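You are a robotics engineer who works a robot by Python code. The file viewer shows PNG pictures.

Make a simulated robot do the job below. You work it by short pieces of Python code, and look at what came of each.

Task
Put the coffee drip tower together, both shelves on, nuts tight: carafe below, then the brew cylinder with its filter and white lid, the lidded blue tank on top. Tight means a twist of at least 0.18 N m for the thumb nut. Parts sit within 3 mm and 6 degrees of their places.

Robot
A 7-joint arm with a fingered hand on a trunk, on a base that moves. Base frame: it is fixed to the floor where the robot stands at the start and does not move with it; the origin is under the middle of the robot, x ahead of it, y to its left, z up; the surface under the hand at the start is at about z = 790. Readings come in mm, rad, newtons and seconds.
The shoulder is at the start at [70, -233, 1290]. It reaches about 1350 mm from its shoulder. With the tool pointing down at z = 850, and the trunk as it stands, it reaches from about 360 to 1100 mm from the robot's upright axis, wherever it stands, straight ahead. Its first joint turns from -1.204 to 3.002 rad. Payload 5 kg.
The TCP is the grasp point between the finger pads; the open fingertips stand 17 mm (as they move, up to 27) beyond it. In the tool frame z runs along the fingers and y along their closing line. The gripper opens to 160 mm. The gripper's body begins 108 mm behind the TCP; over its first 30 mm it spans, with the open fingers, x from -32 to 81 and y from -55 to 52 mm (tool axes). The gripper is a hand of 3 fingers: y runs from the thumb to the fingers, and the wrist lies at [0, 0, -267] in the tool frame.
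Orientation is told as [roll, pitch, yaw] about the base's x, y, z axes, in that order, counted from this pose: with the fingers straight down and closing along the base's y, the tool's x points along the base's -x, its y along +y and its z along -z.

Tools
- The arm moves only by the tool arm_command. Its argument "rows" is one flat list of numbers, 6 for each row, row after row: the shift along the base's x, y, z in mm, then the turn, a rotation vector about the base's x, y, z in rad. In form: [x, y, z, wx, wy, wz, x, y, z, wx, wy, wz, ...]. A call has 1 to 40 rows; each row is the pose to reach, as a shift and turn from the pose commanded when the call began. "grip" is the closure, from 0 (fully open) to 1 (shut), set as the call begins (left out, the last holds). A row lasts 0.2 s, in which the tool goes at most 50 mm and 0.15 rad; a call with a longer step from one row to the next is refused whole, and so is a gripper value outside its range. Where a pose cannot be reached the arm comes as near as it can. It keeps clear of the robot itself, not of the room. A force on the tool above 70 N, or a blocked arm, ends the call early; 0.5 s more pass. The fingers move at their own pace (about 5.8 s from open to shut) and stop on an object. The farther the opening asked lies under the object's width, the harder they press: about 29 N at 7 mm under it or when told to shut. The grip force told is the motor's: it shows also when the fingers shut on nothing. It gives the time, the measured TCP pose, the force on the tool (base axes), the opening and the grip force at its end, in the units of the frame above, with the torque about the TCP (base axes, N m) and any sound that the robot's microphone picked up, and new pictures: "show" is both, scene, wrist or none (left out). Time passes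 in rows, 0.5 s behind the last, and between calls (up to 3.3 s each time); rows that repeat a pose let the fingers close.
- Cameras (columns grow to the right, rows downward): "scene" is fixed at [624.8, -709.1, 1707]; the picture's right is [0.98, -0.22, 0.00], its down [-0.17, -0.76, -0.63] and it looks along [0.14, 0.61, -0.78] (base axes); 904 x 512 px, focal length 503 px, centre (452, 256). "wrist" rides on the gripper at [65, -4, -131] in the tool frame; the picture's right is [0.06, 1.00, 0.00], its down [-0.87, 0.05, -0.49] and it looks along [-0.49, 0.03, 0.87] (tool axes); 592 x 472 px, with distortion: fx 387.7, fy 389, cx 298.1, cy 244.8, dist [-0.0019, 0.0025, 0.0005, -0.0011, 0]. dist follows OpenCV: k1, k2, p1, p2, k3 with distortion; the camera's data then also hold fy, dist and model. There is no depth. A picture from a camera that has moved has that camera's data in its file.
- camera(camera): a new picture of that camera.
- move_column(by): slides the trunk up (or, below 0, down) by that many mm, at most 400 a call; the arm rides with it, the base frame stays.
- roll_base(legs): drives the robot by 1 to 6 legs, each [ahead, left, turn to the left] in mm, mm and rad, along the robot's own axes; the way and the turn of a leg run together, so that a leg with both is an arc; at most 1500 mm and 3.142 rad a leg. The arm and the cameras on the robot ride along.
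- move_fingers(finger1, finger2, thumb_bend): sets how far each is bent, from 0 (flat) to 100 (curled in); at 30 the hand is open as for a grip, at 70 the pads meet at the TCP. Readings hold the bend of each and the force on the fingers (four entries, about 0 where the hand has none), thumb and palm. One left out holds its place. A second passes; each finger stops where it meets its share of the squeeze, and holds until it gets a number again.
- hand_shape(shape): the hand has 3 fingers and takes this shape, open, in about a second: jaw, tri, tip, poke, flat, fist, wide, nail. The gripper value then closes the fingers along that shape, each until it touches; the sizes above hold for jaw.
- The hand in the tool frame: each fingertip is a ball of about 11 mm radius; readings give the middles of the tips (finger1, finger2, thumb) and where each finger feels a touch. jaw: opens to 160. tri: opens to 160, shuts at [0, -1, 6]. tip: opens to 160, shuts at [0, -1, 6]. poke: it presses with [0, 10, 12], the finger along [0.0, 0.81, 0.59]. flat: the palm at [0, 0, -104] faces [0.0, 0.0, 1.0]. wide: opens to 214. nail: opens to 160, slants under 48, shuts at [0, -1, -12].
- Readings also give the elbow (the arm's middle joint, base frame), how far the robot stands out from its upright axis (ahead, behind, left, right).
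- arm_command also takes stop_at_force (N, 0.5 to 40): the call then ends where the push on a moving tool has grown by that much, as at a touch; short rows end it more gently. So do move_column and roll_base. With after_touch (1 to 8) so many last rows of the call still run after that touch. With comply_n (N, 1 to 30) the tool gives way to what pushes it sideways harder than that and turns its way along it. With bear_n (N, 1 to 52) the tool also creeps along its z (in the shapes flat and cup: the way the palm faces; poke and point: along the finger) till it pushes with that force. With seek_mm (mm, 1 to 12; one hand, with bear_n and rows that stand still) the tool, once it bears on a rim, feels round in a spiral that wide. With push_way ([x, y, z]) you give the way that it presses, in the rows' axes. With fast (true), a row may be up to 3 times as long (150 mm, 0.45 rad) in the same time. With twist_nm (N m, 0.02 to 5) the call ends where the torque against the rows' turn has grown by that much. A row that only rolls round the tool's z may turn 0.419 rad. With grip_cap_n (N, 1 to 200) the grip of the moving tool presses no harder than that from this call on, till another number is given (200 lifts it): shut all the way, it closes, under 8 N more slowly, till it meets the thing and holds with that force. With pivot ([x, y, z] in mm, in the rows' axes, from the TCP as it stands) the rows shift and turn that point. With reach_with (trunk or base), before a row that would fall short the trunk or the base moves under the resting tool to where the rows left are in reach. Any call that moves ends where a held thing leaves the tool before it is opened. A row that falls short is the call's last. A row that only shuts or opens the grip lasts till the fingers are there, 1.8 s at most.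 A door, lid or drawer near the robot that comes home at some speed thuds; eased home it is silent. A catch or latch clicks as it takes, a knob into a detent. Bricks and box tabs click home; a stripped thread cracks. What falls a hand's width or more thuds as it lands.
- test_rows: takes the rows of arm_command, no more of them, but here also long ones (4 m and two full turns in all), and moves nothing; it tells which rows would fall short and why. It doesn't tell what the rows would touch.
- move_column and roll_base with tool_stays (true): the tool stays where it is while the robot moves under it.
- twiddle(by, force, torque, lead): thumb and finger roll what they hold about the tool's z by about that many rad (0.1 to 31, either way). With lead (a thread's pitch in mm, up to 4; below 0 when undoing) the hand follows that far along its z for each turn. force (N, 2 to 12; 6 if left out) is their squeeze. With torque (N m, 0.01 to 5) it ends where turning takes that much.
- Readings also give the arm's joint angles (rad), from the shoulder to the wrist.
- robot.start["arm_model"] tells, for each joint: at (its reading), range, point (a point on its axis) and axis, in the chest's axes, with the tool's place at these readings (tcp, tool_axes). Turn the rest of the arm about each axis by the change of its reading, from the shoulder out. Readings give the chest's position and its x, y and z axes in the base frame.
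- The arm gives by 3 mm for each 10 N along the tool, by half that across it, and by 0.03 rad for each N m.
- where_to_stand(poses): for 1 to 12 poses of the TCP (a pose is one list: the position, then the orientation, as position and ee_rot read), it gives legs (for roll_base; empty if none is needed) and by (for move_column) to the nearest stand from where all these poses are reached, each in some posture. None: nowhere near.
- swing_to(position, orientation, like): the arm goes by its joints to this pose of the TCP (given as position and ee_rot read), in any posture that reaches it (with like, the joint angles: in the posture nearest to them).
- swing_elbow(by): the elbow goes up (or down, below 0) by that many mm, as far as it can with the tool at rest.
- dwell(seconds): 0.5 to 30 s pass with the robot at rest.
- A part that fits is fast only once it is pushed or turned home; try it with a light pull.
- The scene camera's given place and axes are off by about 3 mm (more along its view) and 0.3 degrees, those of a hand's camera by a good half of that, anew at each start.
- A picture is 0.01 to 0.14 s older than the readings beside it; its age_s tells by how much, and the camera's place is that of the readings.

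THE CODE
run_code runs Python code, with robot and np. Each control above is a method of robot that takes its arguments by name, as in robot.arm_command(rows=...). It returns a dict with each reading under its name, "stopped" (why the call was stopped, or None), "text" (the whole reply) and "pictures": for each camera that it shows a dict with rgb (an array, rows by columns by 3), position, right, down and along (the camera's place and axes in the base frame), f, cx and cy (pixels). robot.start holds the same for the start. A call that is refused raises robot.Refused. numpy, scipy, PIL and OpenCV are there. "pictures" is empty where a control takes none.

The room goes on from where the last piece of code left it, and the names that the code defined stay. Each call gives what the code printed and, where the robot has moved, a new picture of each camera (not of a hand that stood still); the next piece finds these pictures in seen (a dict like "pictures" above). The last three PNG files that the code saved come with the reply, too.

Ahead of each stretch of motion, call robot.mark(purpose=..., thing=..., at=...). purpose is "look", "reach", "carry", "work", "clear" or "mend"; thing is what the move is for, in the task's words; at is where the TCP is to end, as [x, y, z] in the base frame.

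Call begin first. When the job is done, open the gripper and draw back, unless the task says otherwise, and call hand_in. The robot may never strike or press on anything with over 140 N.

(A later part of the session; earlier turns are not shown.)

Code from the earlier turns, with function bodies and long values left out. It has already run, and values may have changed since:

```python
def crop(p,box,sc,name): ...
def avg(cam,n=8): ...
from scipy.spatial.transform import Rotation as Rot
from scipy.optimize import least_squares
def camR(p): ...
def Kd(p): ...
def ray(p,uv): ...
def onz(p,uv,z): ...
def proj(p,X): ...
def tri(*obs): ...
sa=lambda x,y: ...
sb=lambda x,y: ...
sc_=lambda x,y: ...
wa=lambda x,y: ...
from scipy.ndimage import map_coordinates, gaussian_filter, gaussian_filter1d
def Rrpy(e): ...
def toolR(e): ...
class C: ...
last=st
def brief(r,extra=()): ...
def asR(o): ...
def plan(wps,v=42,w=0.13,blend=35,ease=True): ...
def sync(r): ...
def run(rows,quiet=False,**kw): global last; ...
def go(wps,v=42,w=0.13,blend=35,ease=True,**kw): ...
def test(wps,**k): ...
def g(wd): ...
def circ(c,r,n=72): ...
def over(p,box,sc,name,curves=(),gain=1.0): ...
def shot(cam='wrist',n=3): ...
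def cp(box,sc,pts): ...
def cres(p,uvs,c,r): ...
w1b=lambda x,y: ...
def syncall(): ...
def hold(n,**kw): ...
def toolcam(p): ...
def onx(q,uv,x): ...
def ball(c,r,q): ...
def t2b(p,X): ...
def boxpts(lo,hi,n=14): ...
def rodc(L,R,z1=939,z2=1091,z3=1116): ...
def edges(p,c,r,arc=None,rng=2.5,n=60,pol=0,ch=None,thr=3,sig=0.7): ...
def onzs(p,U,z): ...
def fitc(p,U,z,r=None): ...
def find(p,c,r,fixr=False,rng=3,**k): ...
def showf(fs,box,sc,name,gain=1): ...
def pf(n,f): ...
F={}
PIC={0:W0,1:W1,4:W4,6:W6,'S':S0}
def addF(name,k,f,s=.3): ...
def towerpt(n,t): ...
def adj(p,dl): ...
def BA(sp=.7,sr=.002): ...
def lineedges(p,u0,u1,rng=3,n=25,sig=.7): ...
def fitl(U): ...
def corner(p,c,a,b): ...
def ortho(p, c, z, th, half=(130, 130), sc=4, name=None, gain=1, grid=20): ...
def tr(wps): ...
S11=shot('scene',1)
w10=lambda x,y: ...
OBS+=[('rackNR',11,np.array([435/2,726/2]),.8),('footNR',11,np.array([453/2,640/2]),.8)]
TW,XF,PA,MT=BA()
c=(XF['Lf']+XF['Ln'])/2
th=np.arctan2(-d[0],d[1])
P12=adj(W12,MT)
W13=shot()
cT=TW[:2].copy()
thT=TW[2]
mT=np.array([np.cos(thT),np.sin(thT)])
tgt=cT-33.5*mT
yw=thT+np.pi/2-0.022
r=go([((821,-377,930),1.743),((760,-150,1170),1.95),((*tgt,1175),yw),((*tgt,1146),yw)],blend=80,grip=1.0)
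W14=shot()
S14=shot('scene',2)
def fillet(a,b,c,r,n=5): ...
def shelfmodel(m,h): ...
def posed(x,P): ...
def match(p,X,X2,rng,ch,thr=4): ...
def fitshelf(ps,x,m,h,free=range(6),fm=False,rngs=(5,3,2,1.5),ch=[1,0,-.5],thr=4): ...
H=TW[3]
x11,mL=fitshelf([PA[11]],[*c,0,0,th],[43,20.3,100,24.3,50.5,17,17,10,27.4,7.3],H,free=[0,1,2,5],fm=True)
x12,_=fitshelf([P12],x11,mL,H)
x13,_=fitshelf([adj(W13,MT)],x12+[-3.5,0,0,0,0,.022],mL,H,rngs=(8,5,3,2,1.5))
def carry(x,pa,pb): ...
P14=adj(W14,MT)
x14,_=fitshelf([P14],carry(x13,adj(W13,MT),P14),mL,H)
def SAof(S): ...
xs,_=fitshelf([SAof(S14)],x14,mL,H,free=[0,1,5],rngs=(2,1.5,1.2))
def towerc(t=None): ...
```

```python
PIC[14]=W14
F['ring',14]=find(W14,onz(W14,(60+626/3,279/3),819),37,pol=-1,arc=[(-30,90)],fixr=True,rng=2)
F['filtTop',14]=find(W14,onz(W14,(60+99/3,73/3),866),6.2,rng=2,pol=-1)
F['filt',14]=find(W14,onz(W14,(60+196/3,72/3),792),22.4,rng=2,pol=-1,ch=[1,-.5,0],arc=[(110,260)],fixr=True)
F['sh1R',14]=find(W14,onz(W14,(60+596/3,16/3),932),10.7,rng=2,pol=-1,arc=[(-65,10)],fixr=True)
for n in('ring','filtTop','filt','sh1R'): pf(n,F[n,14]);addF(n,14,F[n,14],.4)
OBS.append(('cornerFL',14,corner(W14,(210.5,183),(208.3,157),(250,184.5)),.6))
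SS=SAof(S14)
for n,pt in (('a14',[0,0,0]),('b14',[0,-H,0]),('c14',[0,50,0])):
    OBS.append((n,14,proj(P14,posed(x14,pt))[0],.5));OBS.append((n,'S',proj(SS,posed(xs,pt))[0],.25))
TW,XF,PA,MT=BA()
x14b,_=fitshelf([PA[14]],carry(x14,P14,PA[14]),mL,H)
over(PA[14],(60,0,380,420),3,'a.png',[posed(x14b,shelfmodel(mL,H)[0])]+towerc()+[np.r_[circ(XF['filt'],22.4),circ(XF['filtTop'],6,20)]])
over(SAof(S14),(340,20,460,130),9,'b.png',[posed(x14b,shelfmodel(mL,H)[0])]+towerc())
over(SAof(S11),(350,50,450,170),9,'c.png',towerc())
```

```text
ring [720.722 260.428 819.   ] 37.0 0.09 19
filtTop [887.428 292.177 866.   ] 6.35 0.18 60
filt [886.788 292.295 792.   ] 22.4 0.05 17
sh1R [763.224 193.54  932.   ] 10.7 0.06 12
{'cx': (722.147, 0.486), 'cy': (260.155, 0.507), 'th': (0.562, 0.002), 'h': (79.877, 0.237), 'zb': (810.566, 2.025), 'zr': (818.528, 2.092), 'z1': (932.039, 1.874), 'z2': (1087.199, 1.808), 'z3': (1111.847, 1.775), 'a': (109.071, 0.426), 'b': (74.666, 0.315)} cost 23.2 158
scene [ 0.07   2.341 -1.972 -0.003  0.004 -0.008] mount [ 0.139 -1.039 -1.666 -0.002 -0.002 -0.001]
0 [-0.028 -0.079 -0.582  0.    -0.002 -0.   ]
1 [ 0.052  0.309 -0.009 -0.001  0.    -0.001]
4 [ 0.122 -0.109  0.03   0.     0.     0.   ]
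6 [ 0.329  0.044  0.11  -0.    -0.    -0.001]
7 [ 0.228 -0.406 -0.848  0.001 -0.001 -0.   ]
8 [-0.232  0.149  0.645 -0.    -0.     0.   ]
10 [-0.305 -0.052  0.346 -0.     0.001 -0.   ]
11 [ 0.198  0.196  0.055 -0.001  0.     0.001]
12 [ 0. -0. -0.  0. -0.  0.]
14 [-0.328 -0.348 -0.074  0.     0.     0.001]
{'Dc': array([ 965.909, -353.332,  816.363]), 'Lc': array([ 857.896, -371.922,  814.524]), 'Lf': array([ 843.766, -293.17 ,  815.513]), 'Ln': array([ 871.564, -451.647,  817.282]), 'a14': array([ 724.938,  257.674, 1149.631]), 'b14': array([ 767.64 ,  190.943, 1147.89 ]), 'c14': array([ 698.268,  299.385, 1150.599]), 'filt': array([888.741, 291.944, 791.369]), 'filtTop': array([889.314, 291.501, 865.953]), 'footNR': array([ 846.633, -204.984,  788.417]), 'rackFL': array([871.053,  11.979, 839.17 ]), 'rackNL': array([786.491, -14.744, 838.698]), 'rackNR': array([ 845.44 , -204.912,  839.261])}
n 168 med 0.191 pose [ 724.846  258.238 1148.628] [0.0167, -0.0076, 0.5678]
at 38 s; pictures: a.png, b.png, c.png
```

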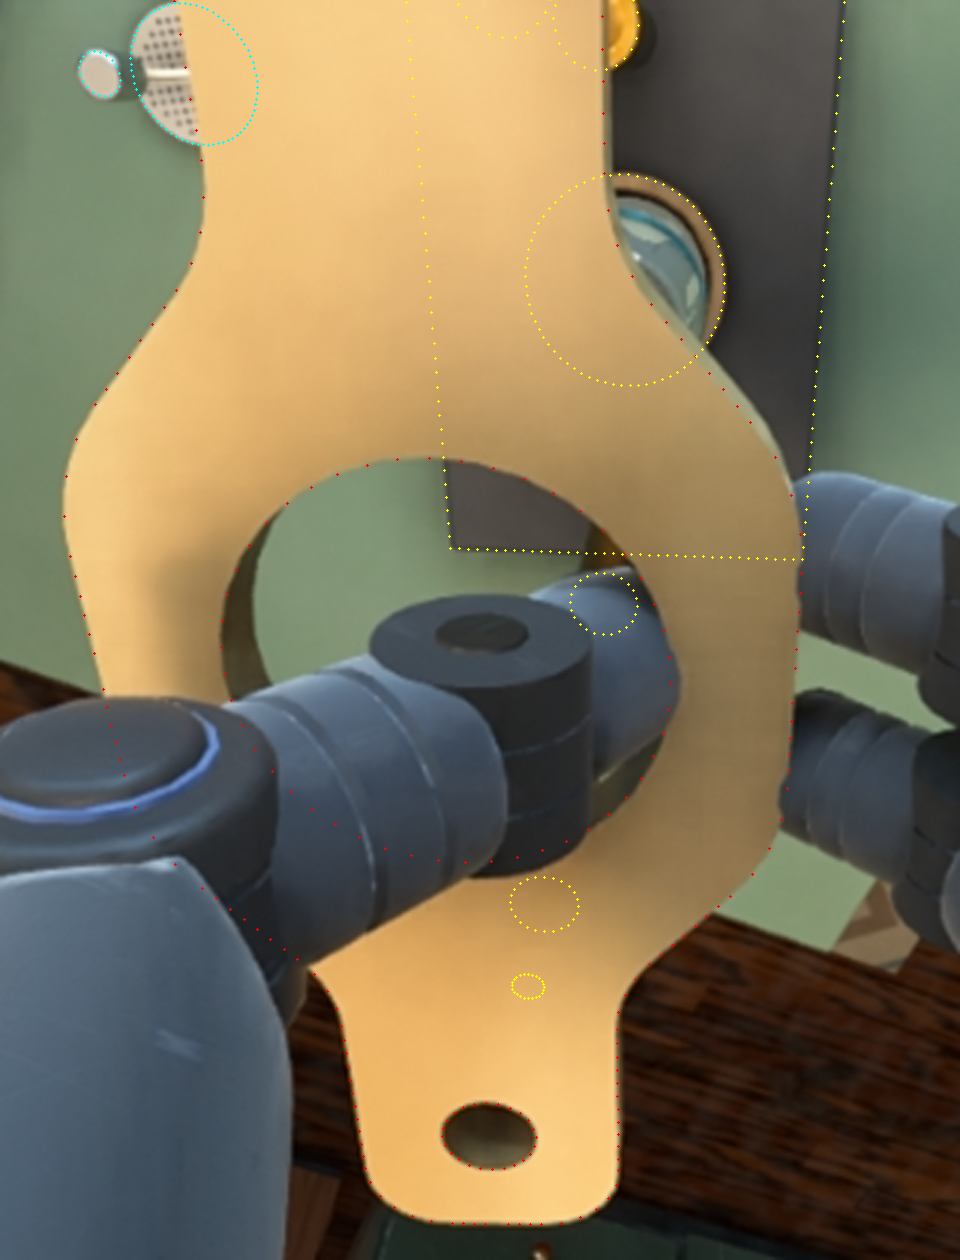

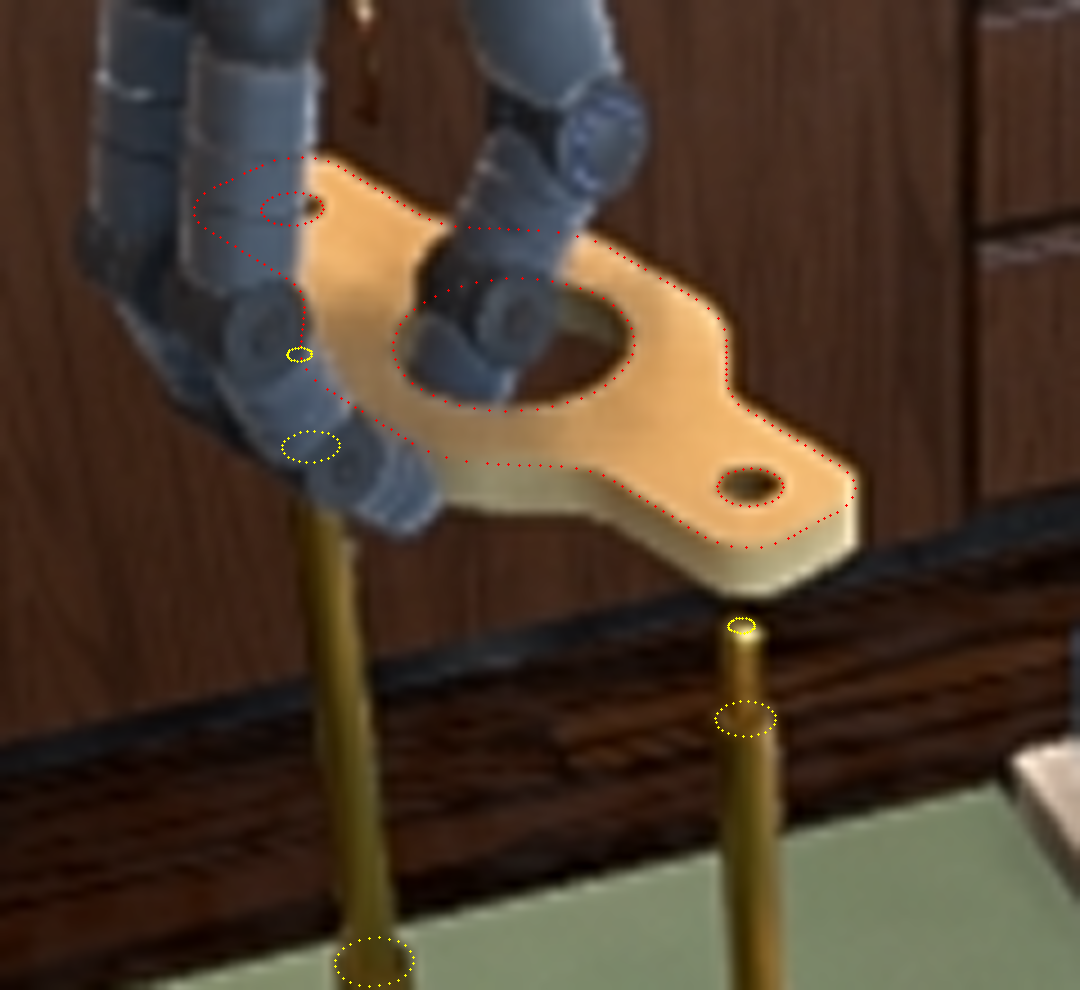

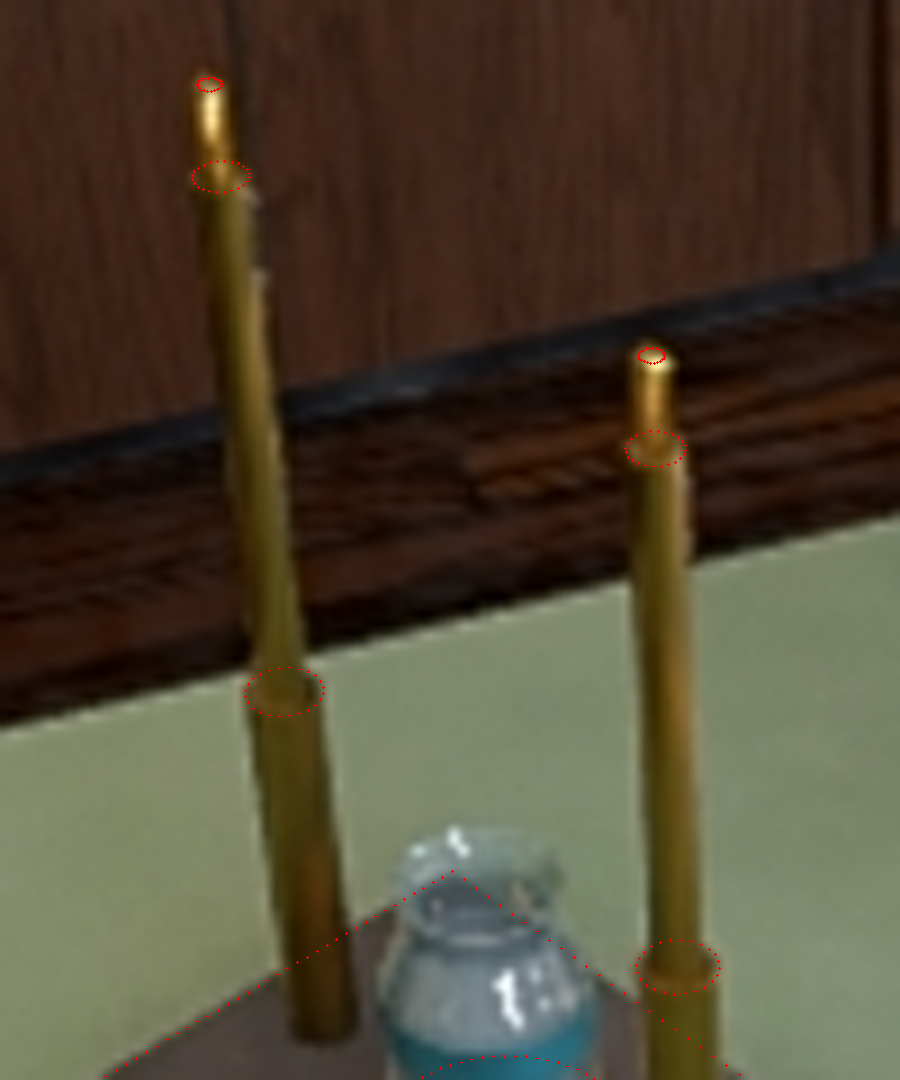

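```python
def objrow(x,xt):
    dR=Rot.from_euler('xyz',xt[3:])*Rot.from_euler('xyz',x[3:]).inv();p=np.array(last['position'],float)
    return np.r_[np.array(xt[:3])+dR.apply(p-x[:3])-p,dR.as_rotvec()]
cT=TW[:2].copy();thT=TW[2];dT=np.array([-np.sin(thT),np.cos(thT)]);mT=np.array([np.cos(thT),np.sin(thT)])
syncall()
rows=[objrow(x14b,[*cT,z,0,0,thT]) for z in (1145,1140,1135,1130,1126,1122,1118,1114,1110,1106)]
r=run(rows,stop_at_force=4)
W15=shot();S15=shot('scene',2);P15=adj(W15,MT)
x15,_=fitshelf([P15],carry(x14b,PA[14],P15),mL,H)
over(P15,(170,330,280,420),10,'a.png',[posed(x15,shelfmodel(mL,H)[0])]+towerc())
over(SAof(S15),(340,30,460,130),9,'b.png')
```

```text
{'time': 40.7, 'position': [694.9, 244.7, 1105.9], 'ee_rot': [0.009, 0.016, 2.104], 'ft_force': [0.3, -0.2, -1.0], 'wrist_torque': [0.01, 0.02, -0.02], 'grip_width': 8.7, 'finger_force': 26.0, 'stopped': None}
   cmd [ 694.     242.268 1105.726] [0.014, 0.018, 2.0984]
n 166 med 0.193 pose [ 722.765  261.567 1104.33 ] [-0.0013, -0.003, 0.568]
at 41 s; pictures: scene, wrist, a.png, b.png
```

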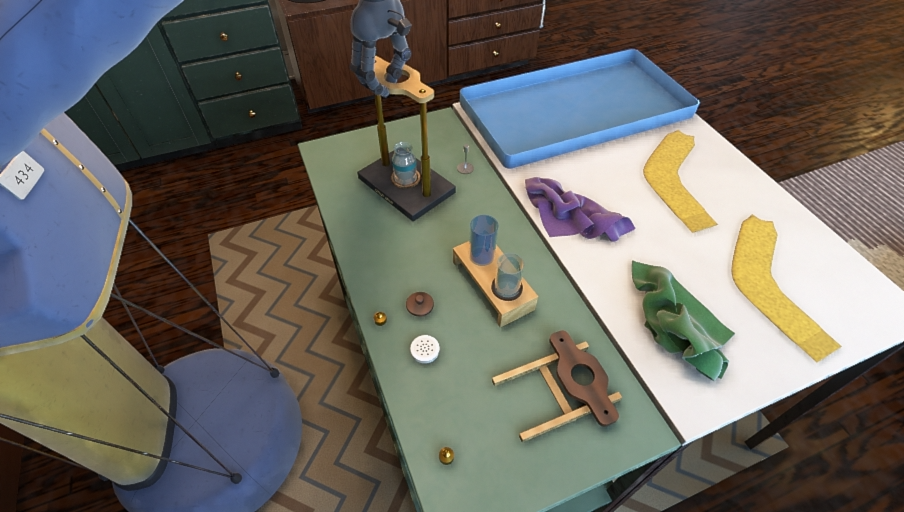

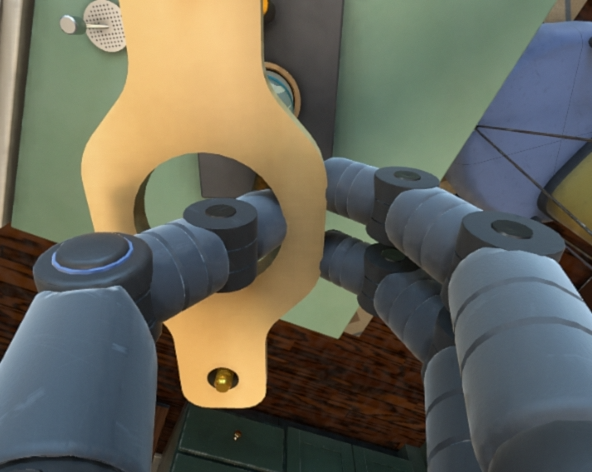

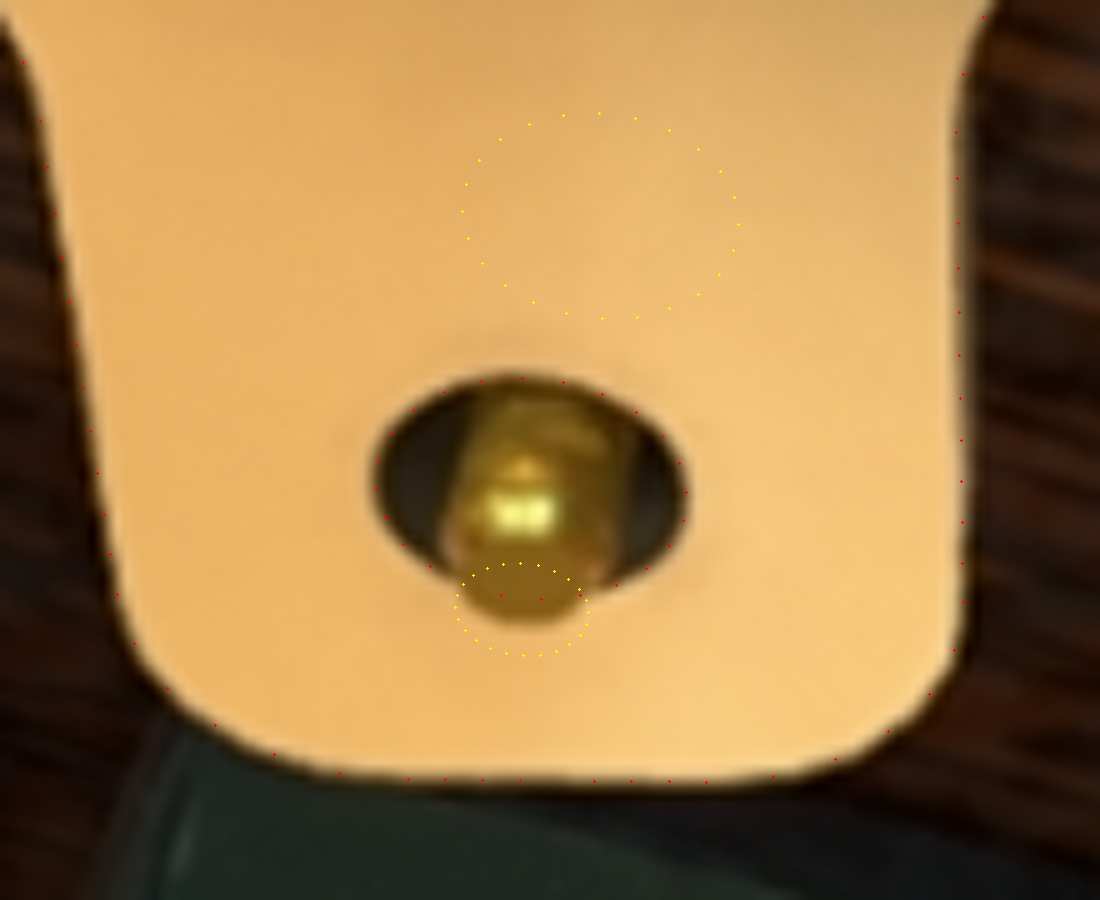

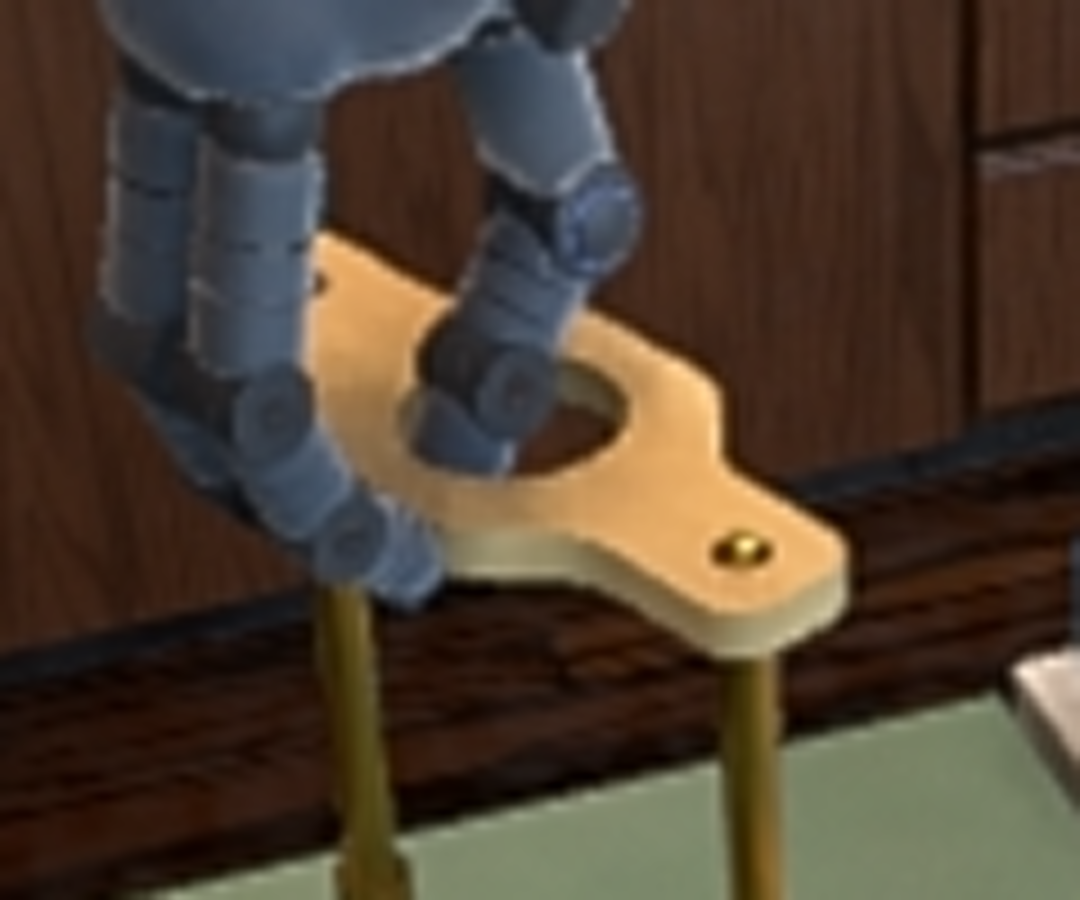

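```python
PIC[15]=W15
F['tipL',15]=find(W15,onz(W15,(170+52.5,330+58.2),1112),2.9,rng=1.5,fixr=True,arc=[(190,350)],pol=1)
F['filt',15]=find(W15,onz(W15,(106,25),792),22.4,rng=4,pol=-1,ch=[1,-.5,0],arc=[(100,300)],fixr=True)
F['filtTop',15]=find(W15,onz(W15,(68.5,24),866),6.2,rng=2,pol=-1)
F['ring',15]=find(W15,onz(W15,proj(P15,towerpt('ring',TW))[0],819),37,pol=-1,arc=[(-25,70)],fixr=True,rng=3)
for n in('tipL','ring','filtTop','filt'): pf(n,F[n,15]);addF(n,15,F[n,15],.4)
OBS.append(('cornerFL',15,corner(W15,(201.5,196),(198.5,158),(245,198)),.6))
SS=SAof(S15);xs,_=fitshelf([SS],x15,mL,H,free=[0,1,5],rngs=(2,1.5,1.2))
for n,pt in (('a15',[0,0,0]),('b15',[0,-H,0]),('c15',[0,50,0])):
    OBS.append((n,15,proj(P15,posed(x15,pt))[0],.5));OBS.append((n,'S',proj(SS,posed(xs,pt))[0],.25))
TW,XF,PA,MT=BA()
x15b,_=fitshelf([PA[15]],carry(x15,P15,PA[15]),mL,H)
print('hole-rod L',posed(x15b,[0,TW[3],0])-towerpt('tipL',TW),'R',posed(x15b,[0,-TW[3],0])-towerpt('tipR',TW))
over(PA[15],(170,330,280,420),10,'a.png',[posed(x15b,shelfmodel(mL,H)[0])]+towerc())
over(SAof(S15),(400,70,445,110),22,'b.png',[posed(x15b,shelfmodel(mL,H)[0])]+towerc())
over(PA[10],(340,15,465,85),10,'c.png',[np.vstack([circ([*towerpt('tipL',TW)[:2],z],rr) for z,rr in((1085.5,7),(1000,7),(1109,4))])])
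```

```text
tipL [ 680.151  325.658 1112.   ] 2.9 0.01 26
ring [721.514 259.71  819.   ] 37.0 0.05 15
filtTop [887.581 290.837 866.   ] 6.41 0.17 60
filt [886.793 291.043 792.   ] 22.4 0.07 28
n 199 med 0.2 pose [ 722.754  264.55  1104.33 ] [-0.0013, -0.003, 0.5664]
{'cx': (722.361, 0.404), 'cy': (260.015, 0.406), 'th': (0.562, 0.002), 'h': (79.844, 0.231), 'zb': (810.519, 1.974), 'zr': (818.466, 2.029), 'z1': (931.995, 1.824), 'z2': (1087.043, 1.761), 'z3': (1111.664, 1.726), 'a': (109.164, 0.415), 'b': (74.659, 0.302)} cost 25.8 180
scene [-0.04   2.334 -1.529 -0.003  0.004 -0.008] mount [ 0.045 -0.806 -1.536 -0.001 -0.002 -0.001]
0 [-0.086 -0.18  -0.396 -0.    -0.002 -0.   ]
1 [ 0.055  0.32  -0.008 -0.001  0.    -0.001]
4 [ 0.128 -0.108  0.029  0.     0.     0.   ]
6 [ 0.335 -0.056  0.306 -0.001 -0.    -0.001]
7 [ 0.235 -0.413 -0.792  0.001 -0.001 -0.   ]
8 [-0.228  0.163  0.663 -0.    -0.     0.   ]
10 [-0.299 -0.15   0.532 -0.     0.001 -0.   ]
11 [ 0.197  0.137  0.04  -0.001  0.     0.001]
12 [ 0. -0.  0.  0. -0. -0.]
14 [-0.362 -0.616 -0.112  0.001  0.001  0.001]
15 [ 0.033  0.689 -0.52   0.     0.     0.   ]
{'Dc': array([ 966.023, -353.165,  816.24 ]), 'Lc': array([ 857.961, -371.804,  814.558]), 'Lf': array([ 843.834, -293.159,  815.66 ]), 'Ln': array([ 871.632, -451.505,  817.251]), 'a14': array([ 725.062,  257.78 , 1149.341]), 'a15': array([ 722.569,  261.619, 1105.922]), 'b14': array([ 767.795,  190.962, 1147.669]), 'b15': array([ 765.285,  194.776, 1105.821]), 'c14': array([ 698.382,  299.508, 1150.318]), 'c15': array([ 695.88 ,  303.365, 1105.998]), 'filt': array([888.879, 291.741, 791.33 ]), 'filtTop': array([889.494, 291.327, 865.872]), 'footNR': array([ 846.706, -205.014,  788.511]), 'rackFL': array([871.23 ,  11.833, 839.15 ]), 'rackNL': array([786.604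, -14.87 , 838.778]), 'rackNR': array([ 845.511, -204.939,  839.335])}
n 166 med 0.193 pose [ 722.507  262.069 1105.085] [-0.0018, -0.0029, 0.568]
hole-rod L [-0.246  1.805 -6.718] R [ 0.539  2.303 -6.439]
at 41 s; pictures: a.png, b.png, c.png
```

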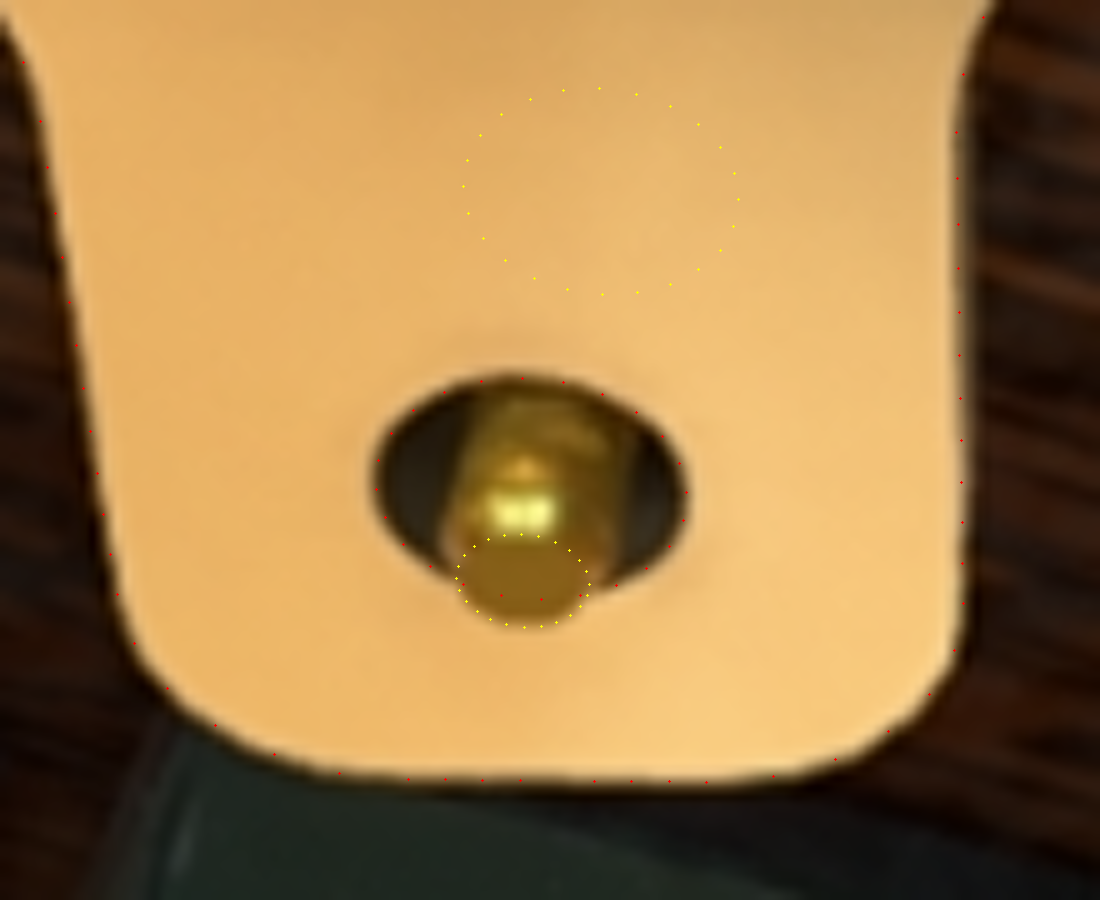

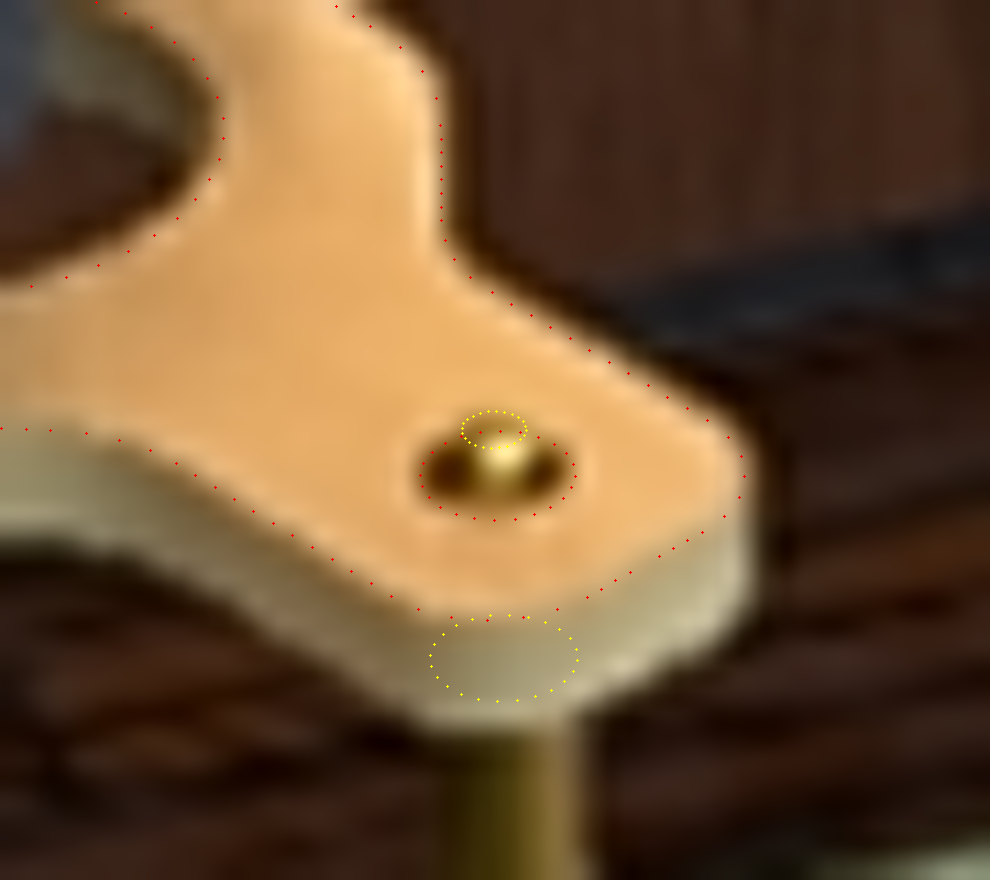

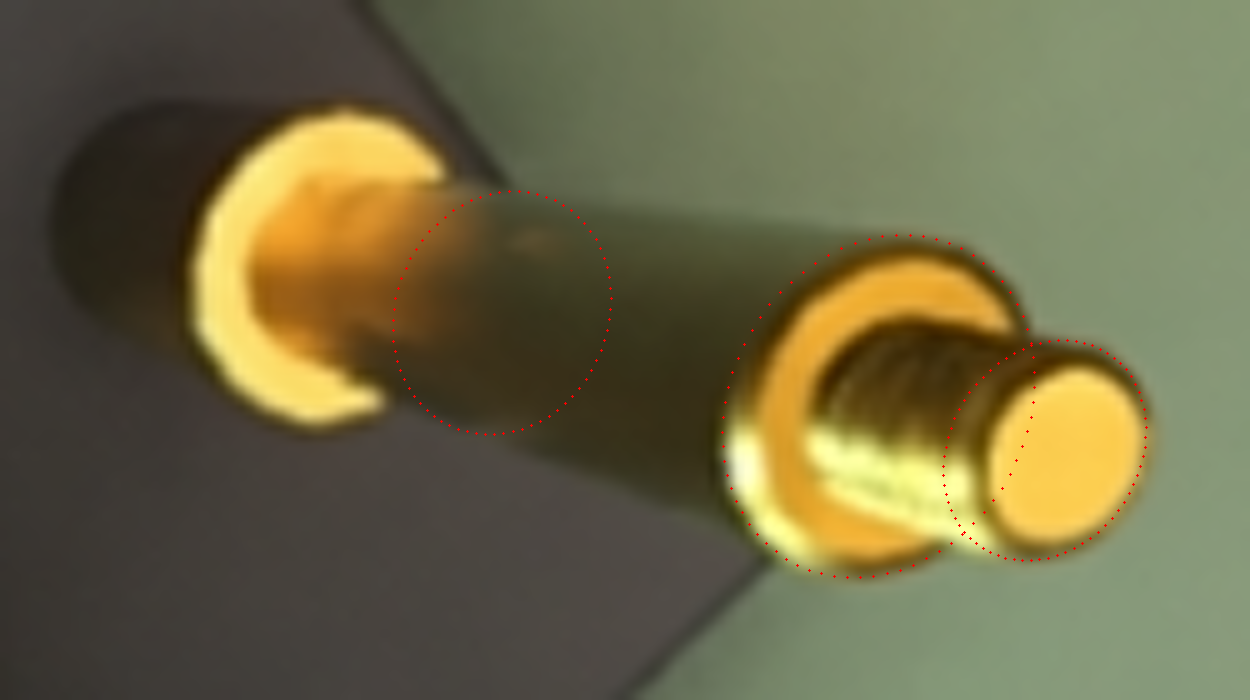

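```python
cT=TW[:2].copy();thT=TW[2];H=TW[3]
syncall()
rows=[objrow(x15b,[*cT,z,x15b[3],x15b[4],thT+.001]) for z in (1104,1103,1101.5,1100,1098.5,1097,1095.5,1094,1092,1089,1085,1080)]
r=run(rows,stop_at_force=4)
W16=shot();S16=shot('scene',2);P16=adj(W16,MT)
x16,_=fitshelf([P16],carry(x15b,PA[15],P16),mL,H)
over(P16,(170,330,280,460),8,'a.png',[posed(x16,shelfmodel(mL,H)[0])]+towerc())
over(SAof(S16),(340,30,460,130),9,'b.png')
```

```text
{'time': 43.5, 'position': [694.4, 241.7, 1081.2], 'ee_rot': [0.01, 0.017, 2.095], 'ft_force': [-0.4, 0.9, -0.3], 'wrist_torque': [-0.02, 0.01, -0.02], 'grip_width': 8.8, 'finger_force': 25.8, 'stopped': None}
   cmd [ 694.67   242.78  1080.815] [0.009, 0.016, 2.0992]
n 158 med 0.204 pose [ 722.347  260.055 1082.019] [-0.002, -0.0005, 0.5644]
at 44 s; pictures: scene, wrist, a.png, b.png
```

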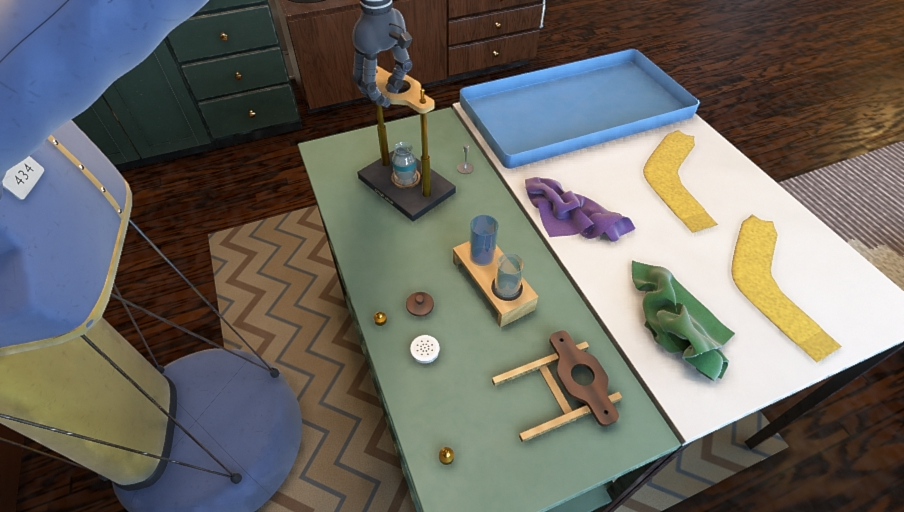

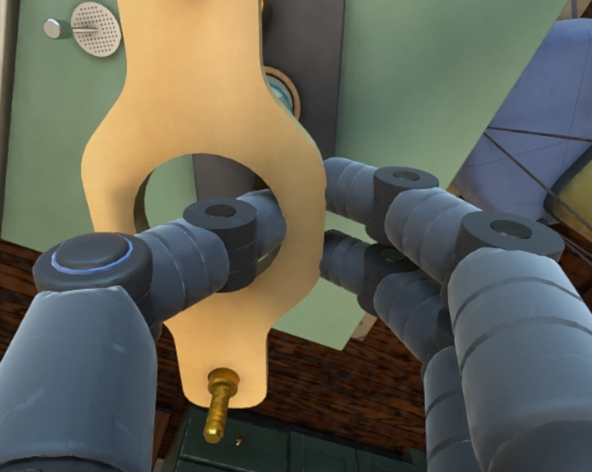

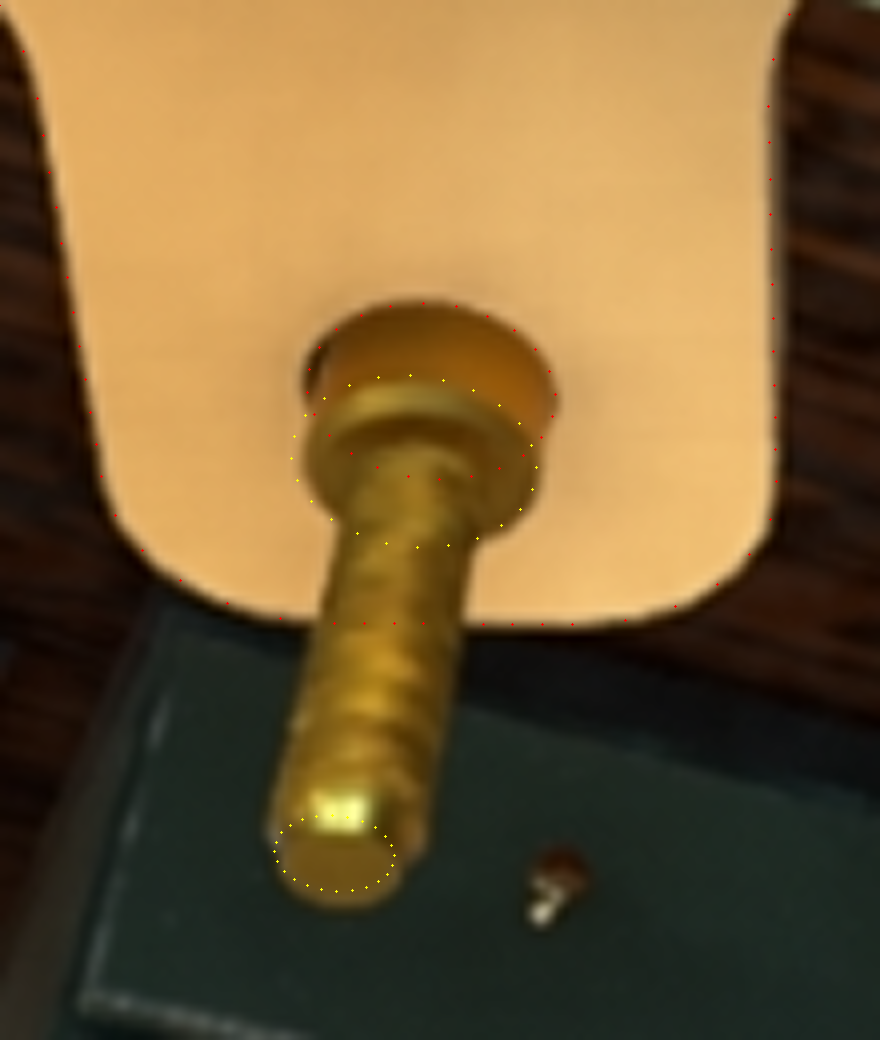

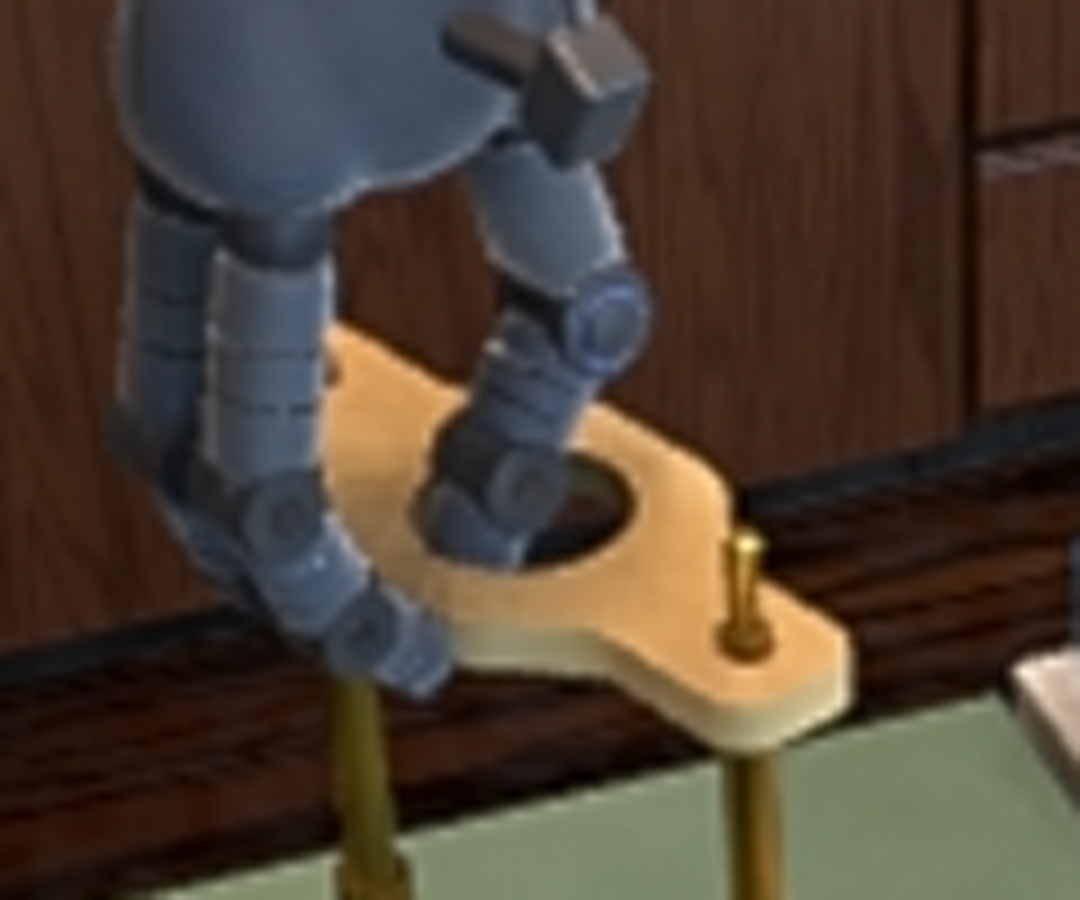

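```python
syncall()
zs=list(np.arange(5,131,5))+[133,135,137,138.5,140,141.5,143,144.5]
r=run([[0,0,-z,0,0,0] for z in zs],stop_at_force=5)
W17=shot();S17=shot('scene',2);P17=adj(W17,MT)
x17,_=fitshelf([P17],carry(x16,P16,P17),mL,H)
over(P17,(0,0,400,472),2,'a.png',[posed(x17,shelfmodel(mL,H)[0])])
over(SAof(S17),(340,50,470,230),6,'b.png')
```

```text
{'time': 50.6, 'position': [693.1, 241.7, 942.3], 'ee_rot': [0.007, 0.015, 2.095], 'ft_force': [-0.6, -0.5, 3.0], 'wrist_torque': [0.03, -0.05, 0.01], 'grip_width': 9.3, 'finger_force': 26.3, 'stopped': "stopped in row 33: the force on the tool changed by as much as was asked; the commanded pose now lies on the row's line, as far along as the tool got"}
   cmd [693.1 241.7 942.3] [0.01, 0.017, 2.095]
n 148 med 0.216 pose [722.018 260.52  944.845] [0.0025, -0.0381, 0.5641]
at 51 s; pictures: scene, wrist, a.png, b.png
```

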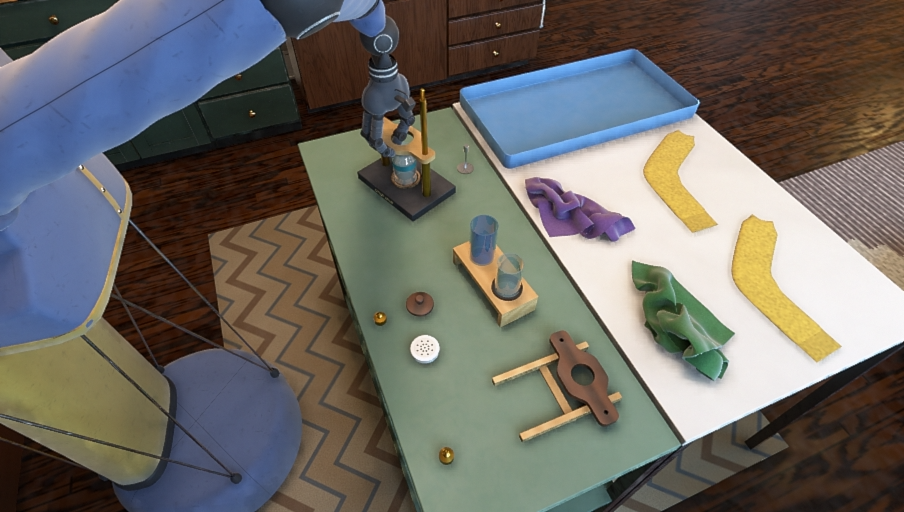

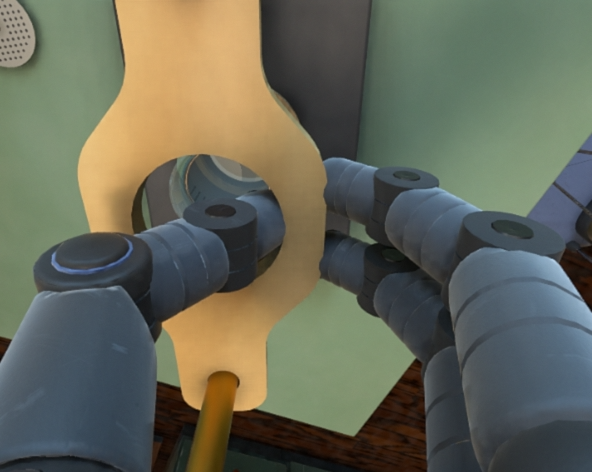

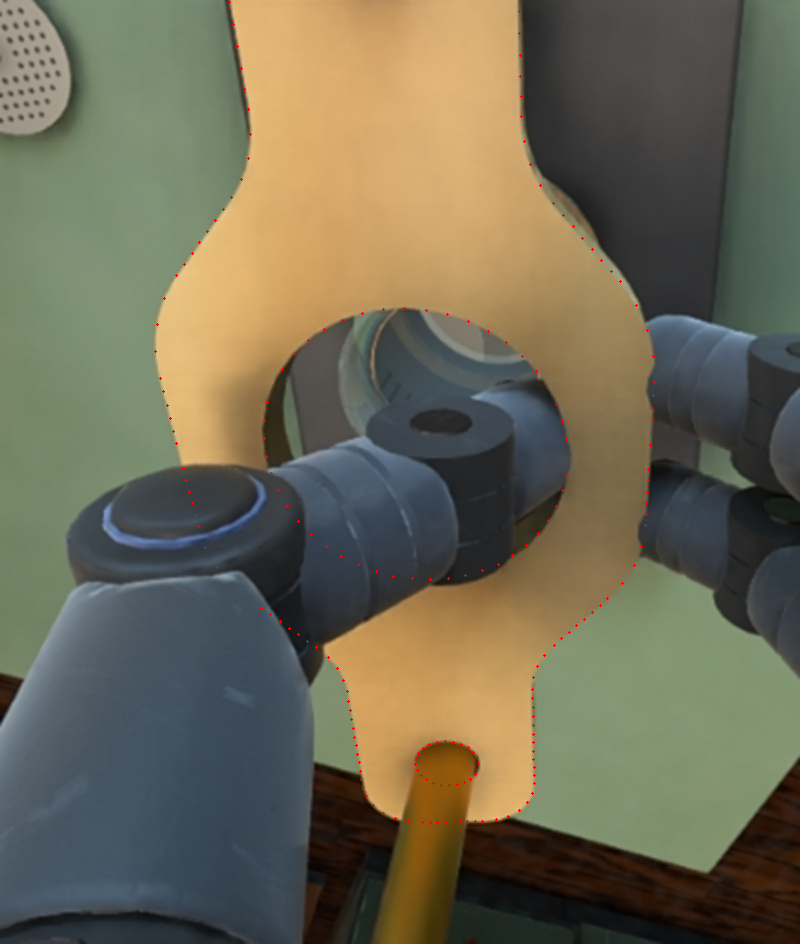

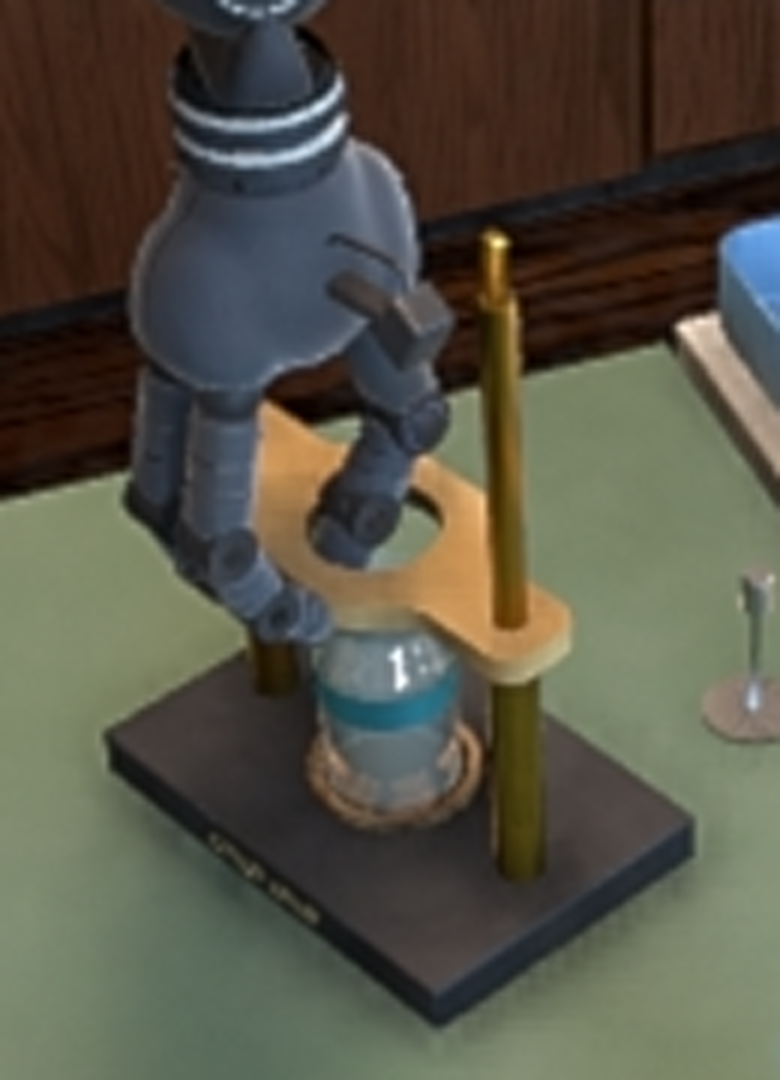

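```python
SA=SAof(S17)
f1=find(PA[1],onz(PA[1],w1b(415,730),844),31,rng=4,arc=[(150,215),(-45,20)],pol=1)
f2=find(SA,onz(SA,sb(943,522),842),31,rng=2,arc=[(150,390)],pol=1)
f3=find(PA[11],onz(PA[11],(174,407),842),31,rng=4,arc=[(-30,170)],pol=1)
for f_ in (f1,f2,f3): pf('collar',f_)
cy=(f2['c'][:2]+f3['c'][:2])/2
def zof(p,uv,xy):
    o,v=ray(p,uv);t=(np.array(xy)-o[:2])@v[:2]/(v[:2]@v[:2]);return o+t*v
top=zof(SA,sb(961,382),cy);print('cyl top',top)
tb=find(PA[4],onz(PA[4],(275,432),839.3),28,rng=8,arc=[(20,170)],pol=1);pf('tank',tb)
tb2=find(SA,onz(SA,sb(795,337),839.3),28,rng=2,arc=[(190,350)],pol=1,ch=[1,0,-1]);pf('tank',tb2)
tk=tb2['c'][:2];tt=zof(SA,sb(806,152),tk);print('tank top',tt)
cur=[np.r_[circ([*cy,839.3],31.5),circ([*cy,844],31.5),circ([*cy,top[2]],26)],np.r_[circ([*tk,839.3],28),circ([*tk,tt[2]],28)]]
over(SA,(440,205,550,330),10,'a.png',cur);over(PA[11],(115,360,260,472),8,'b.png',cur);over(PA[1],(100,330,330,472),6,'c.png',cur)
```

```text
collar [ 874.815 -145.162  844.   ] 32.98 0.15 25
collar [ 873.199 -145.891  842.   ] 32.48 0.15 41
collar [ 873.32  -147.524  842.   ] 32.56 0.07 33
cyl top [ 871.618 -145.989  925.688]
tank [843.918 -48.968 839.3  ] 28.72 0.0 21
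tank [843.453 -51.09  839.3  ] 24.66 0.03 25
tank top [843.035 -50.951 941.529]
at 51 s; pictures: a.png, b.png, c.png
```

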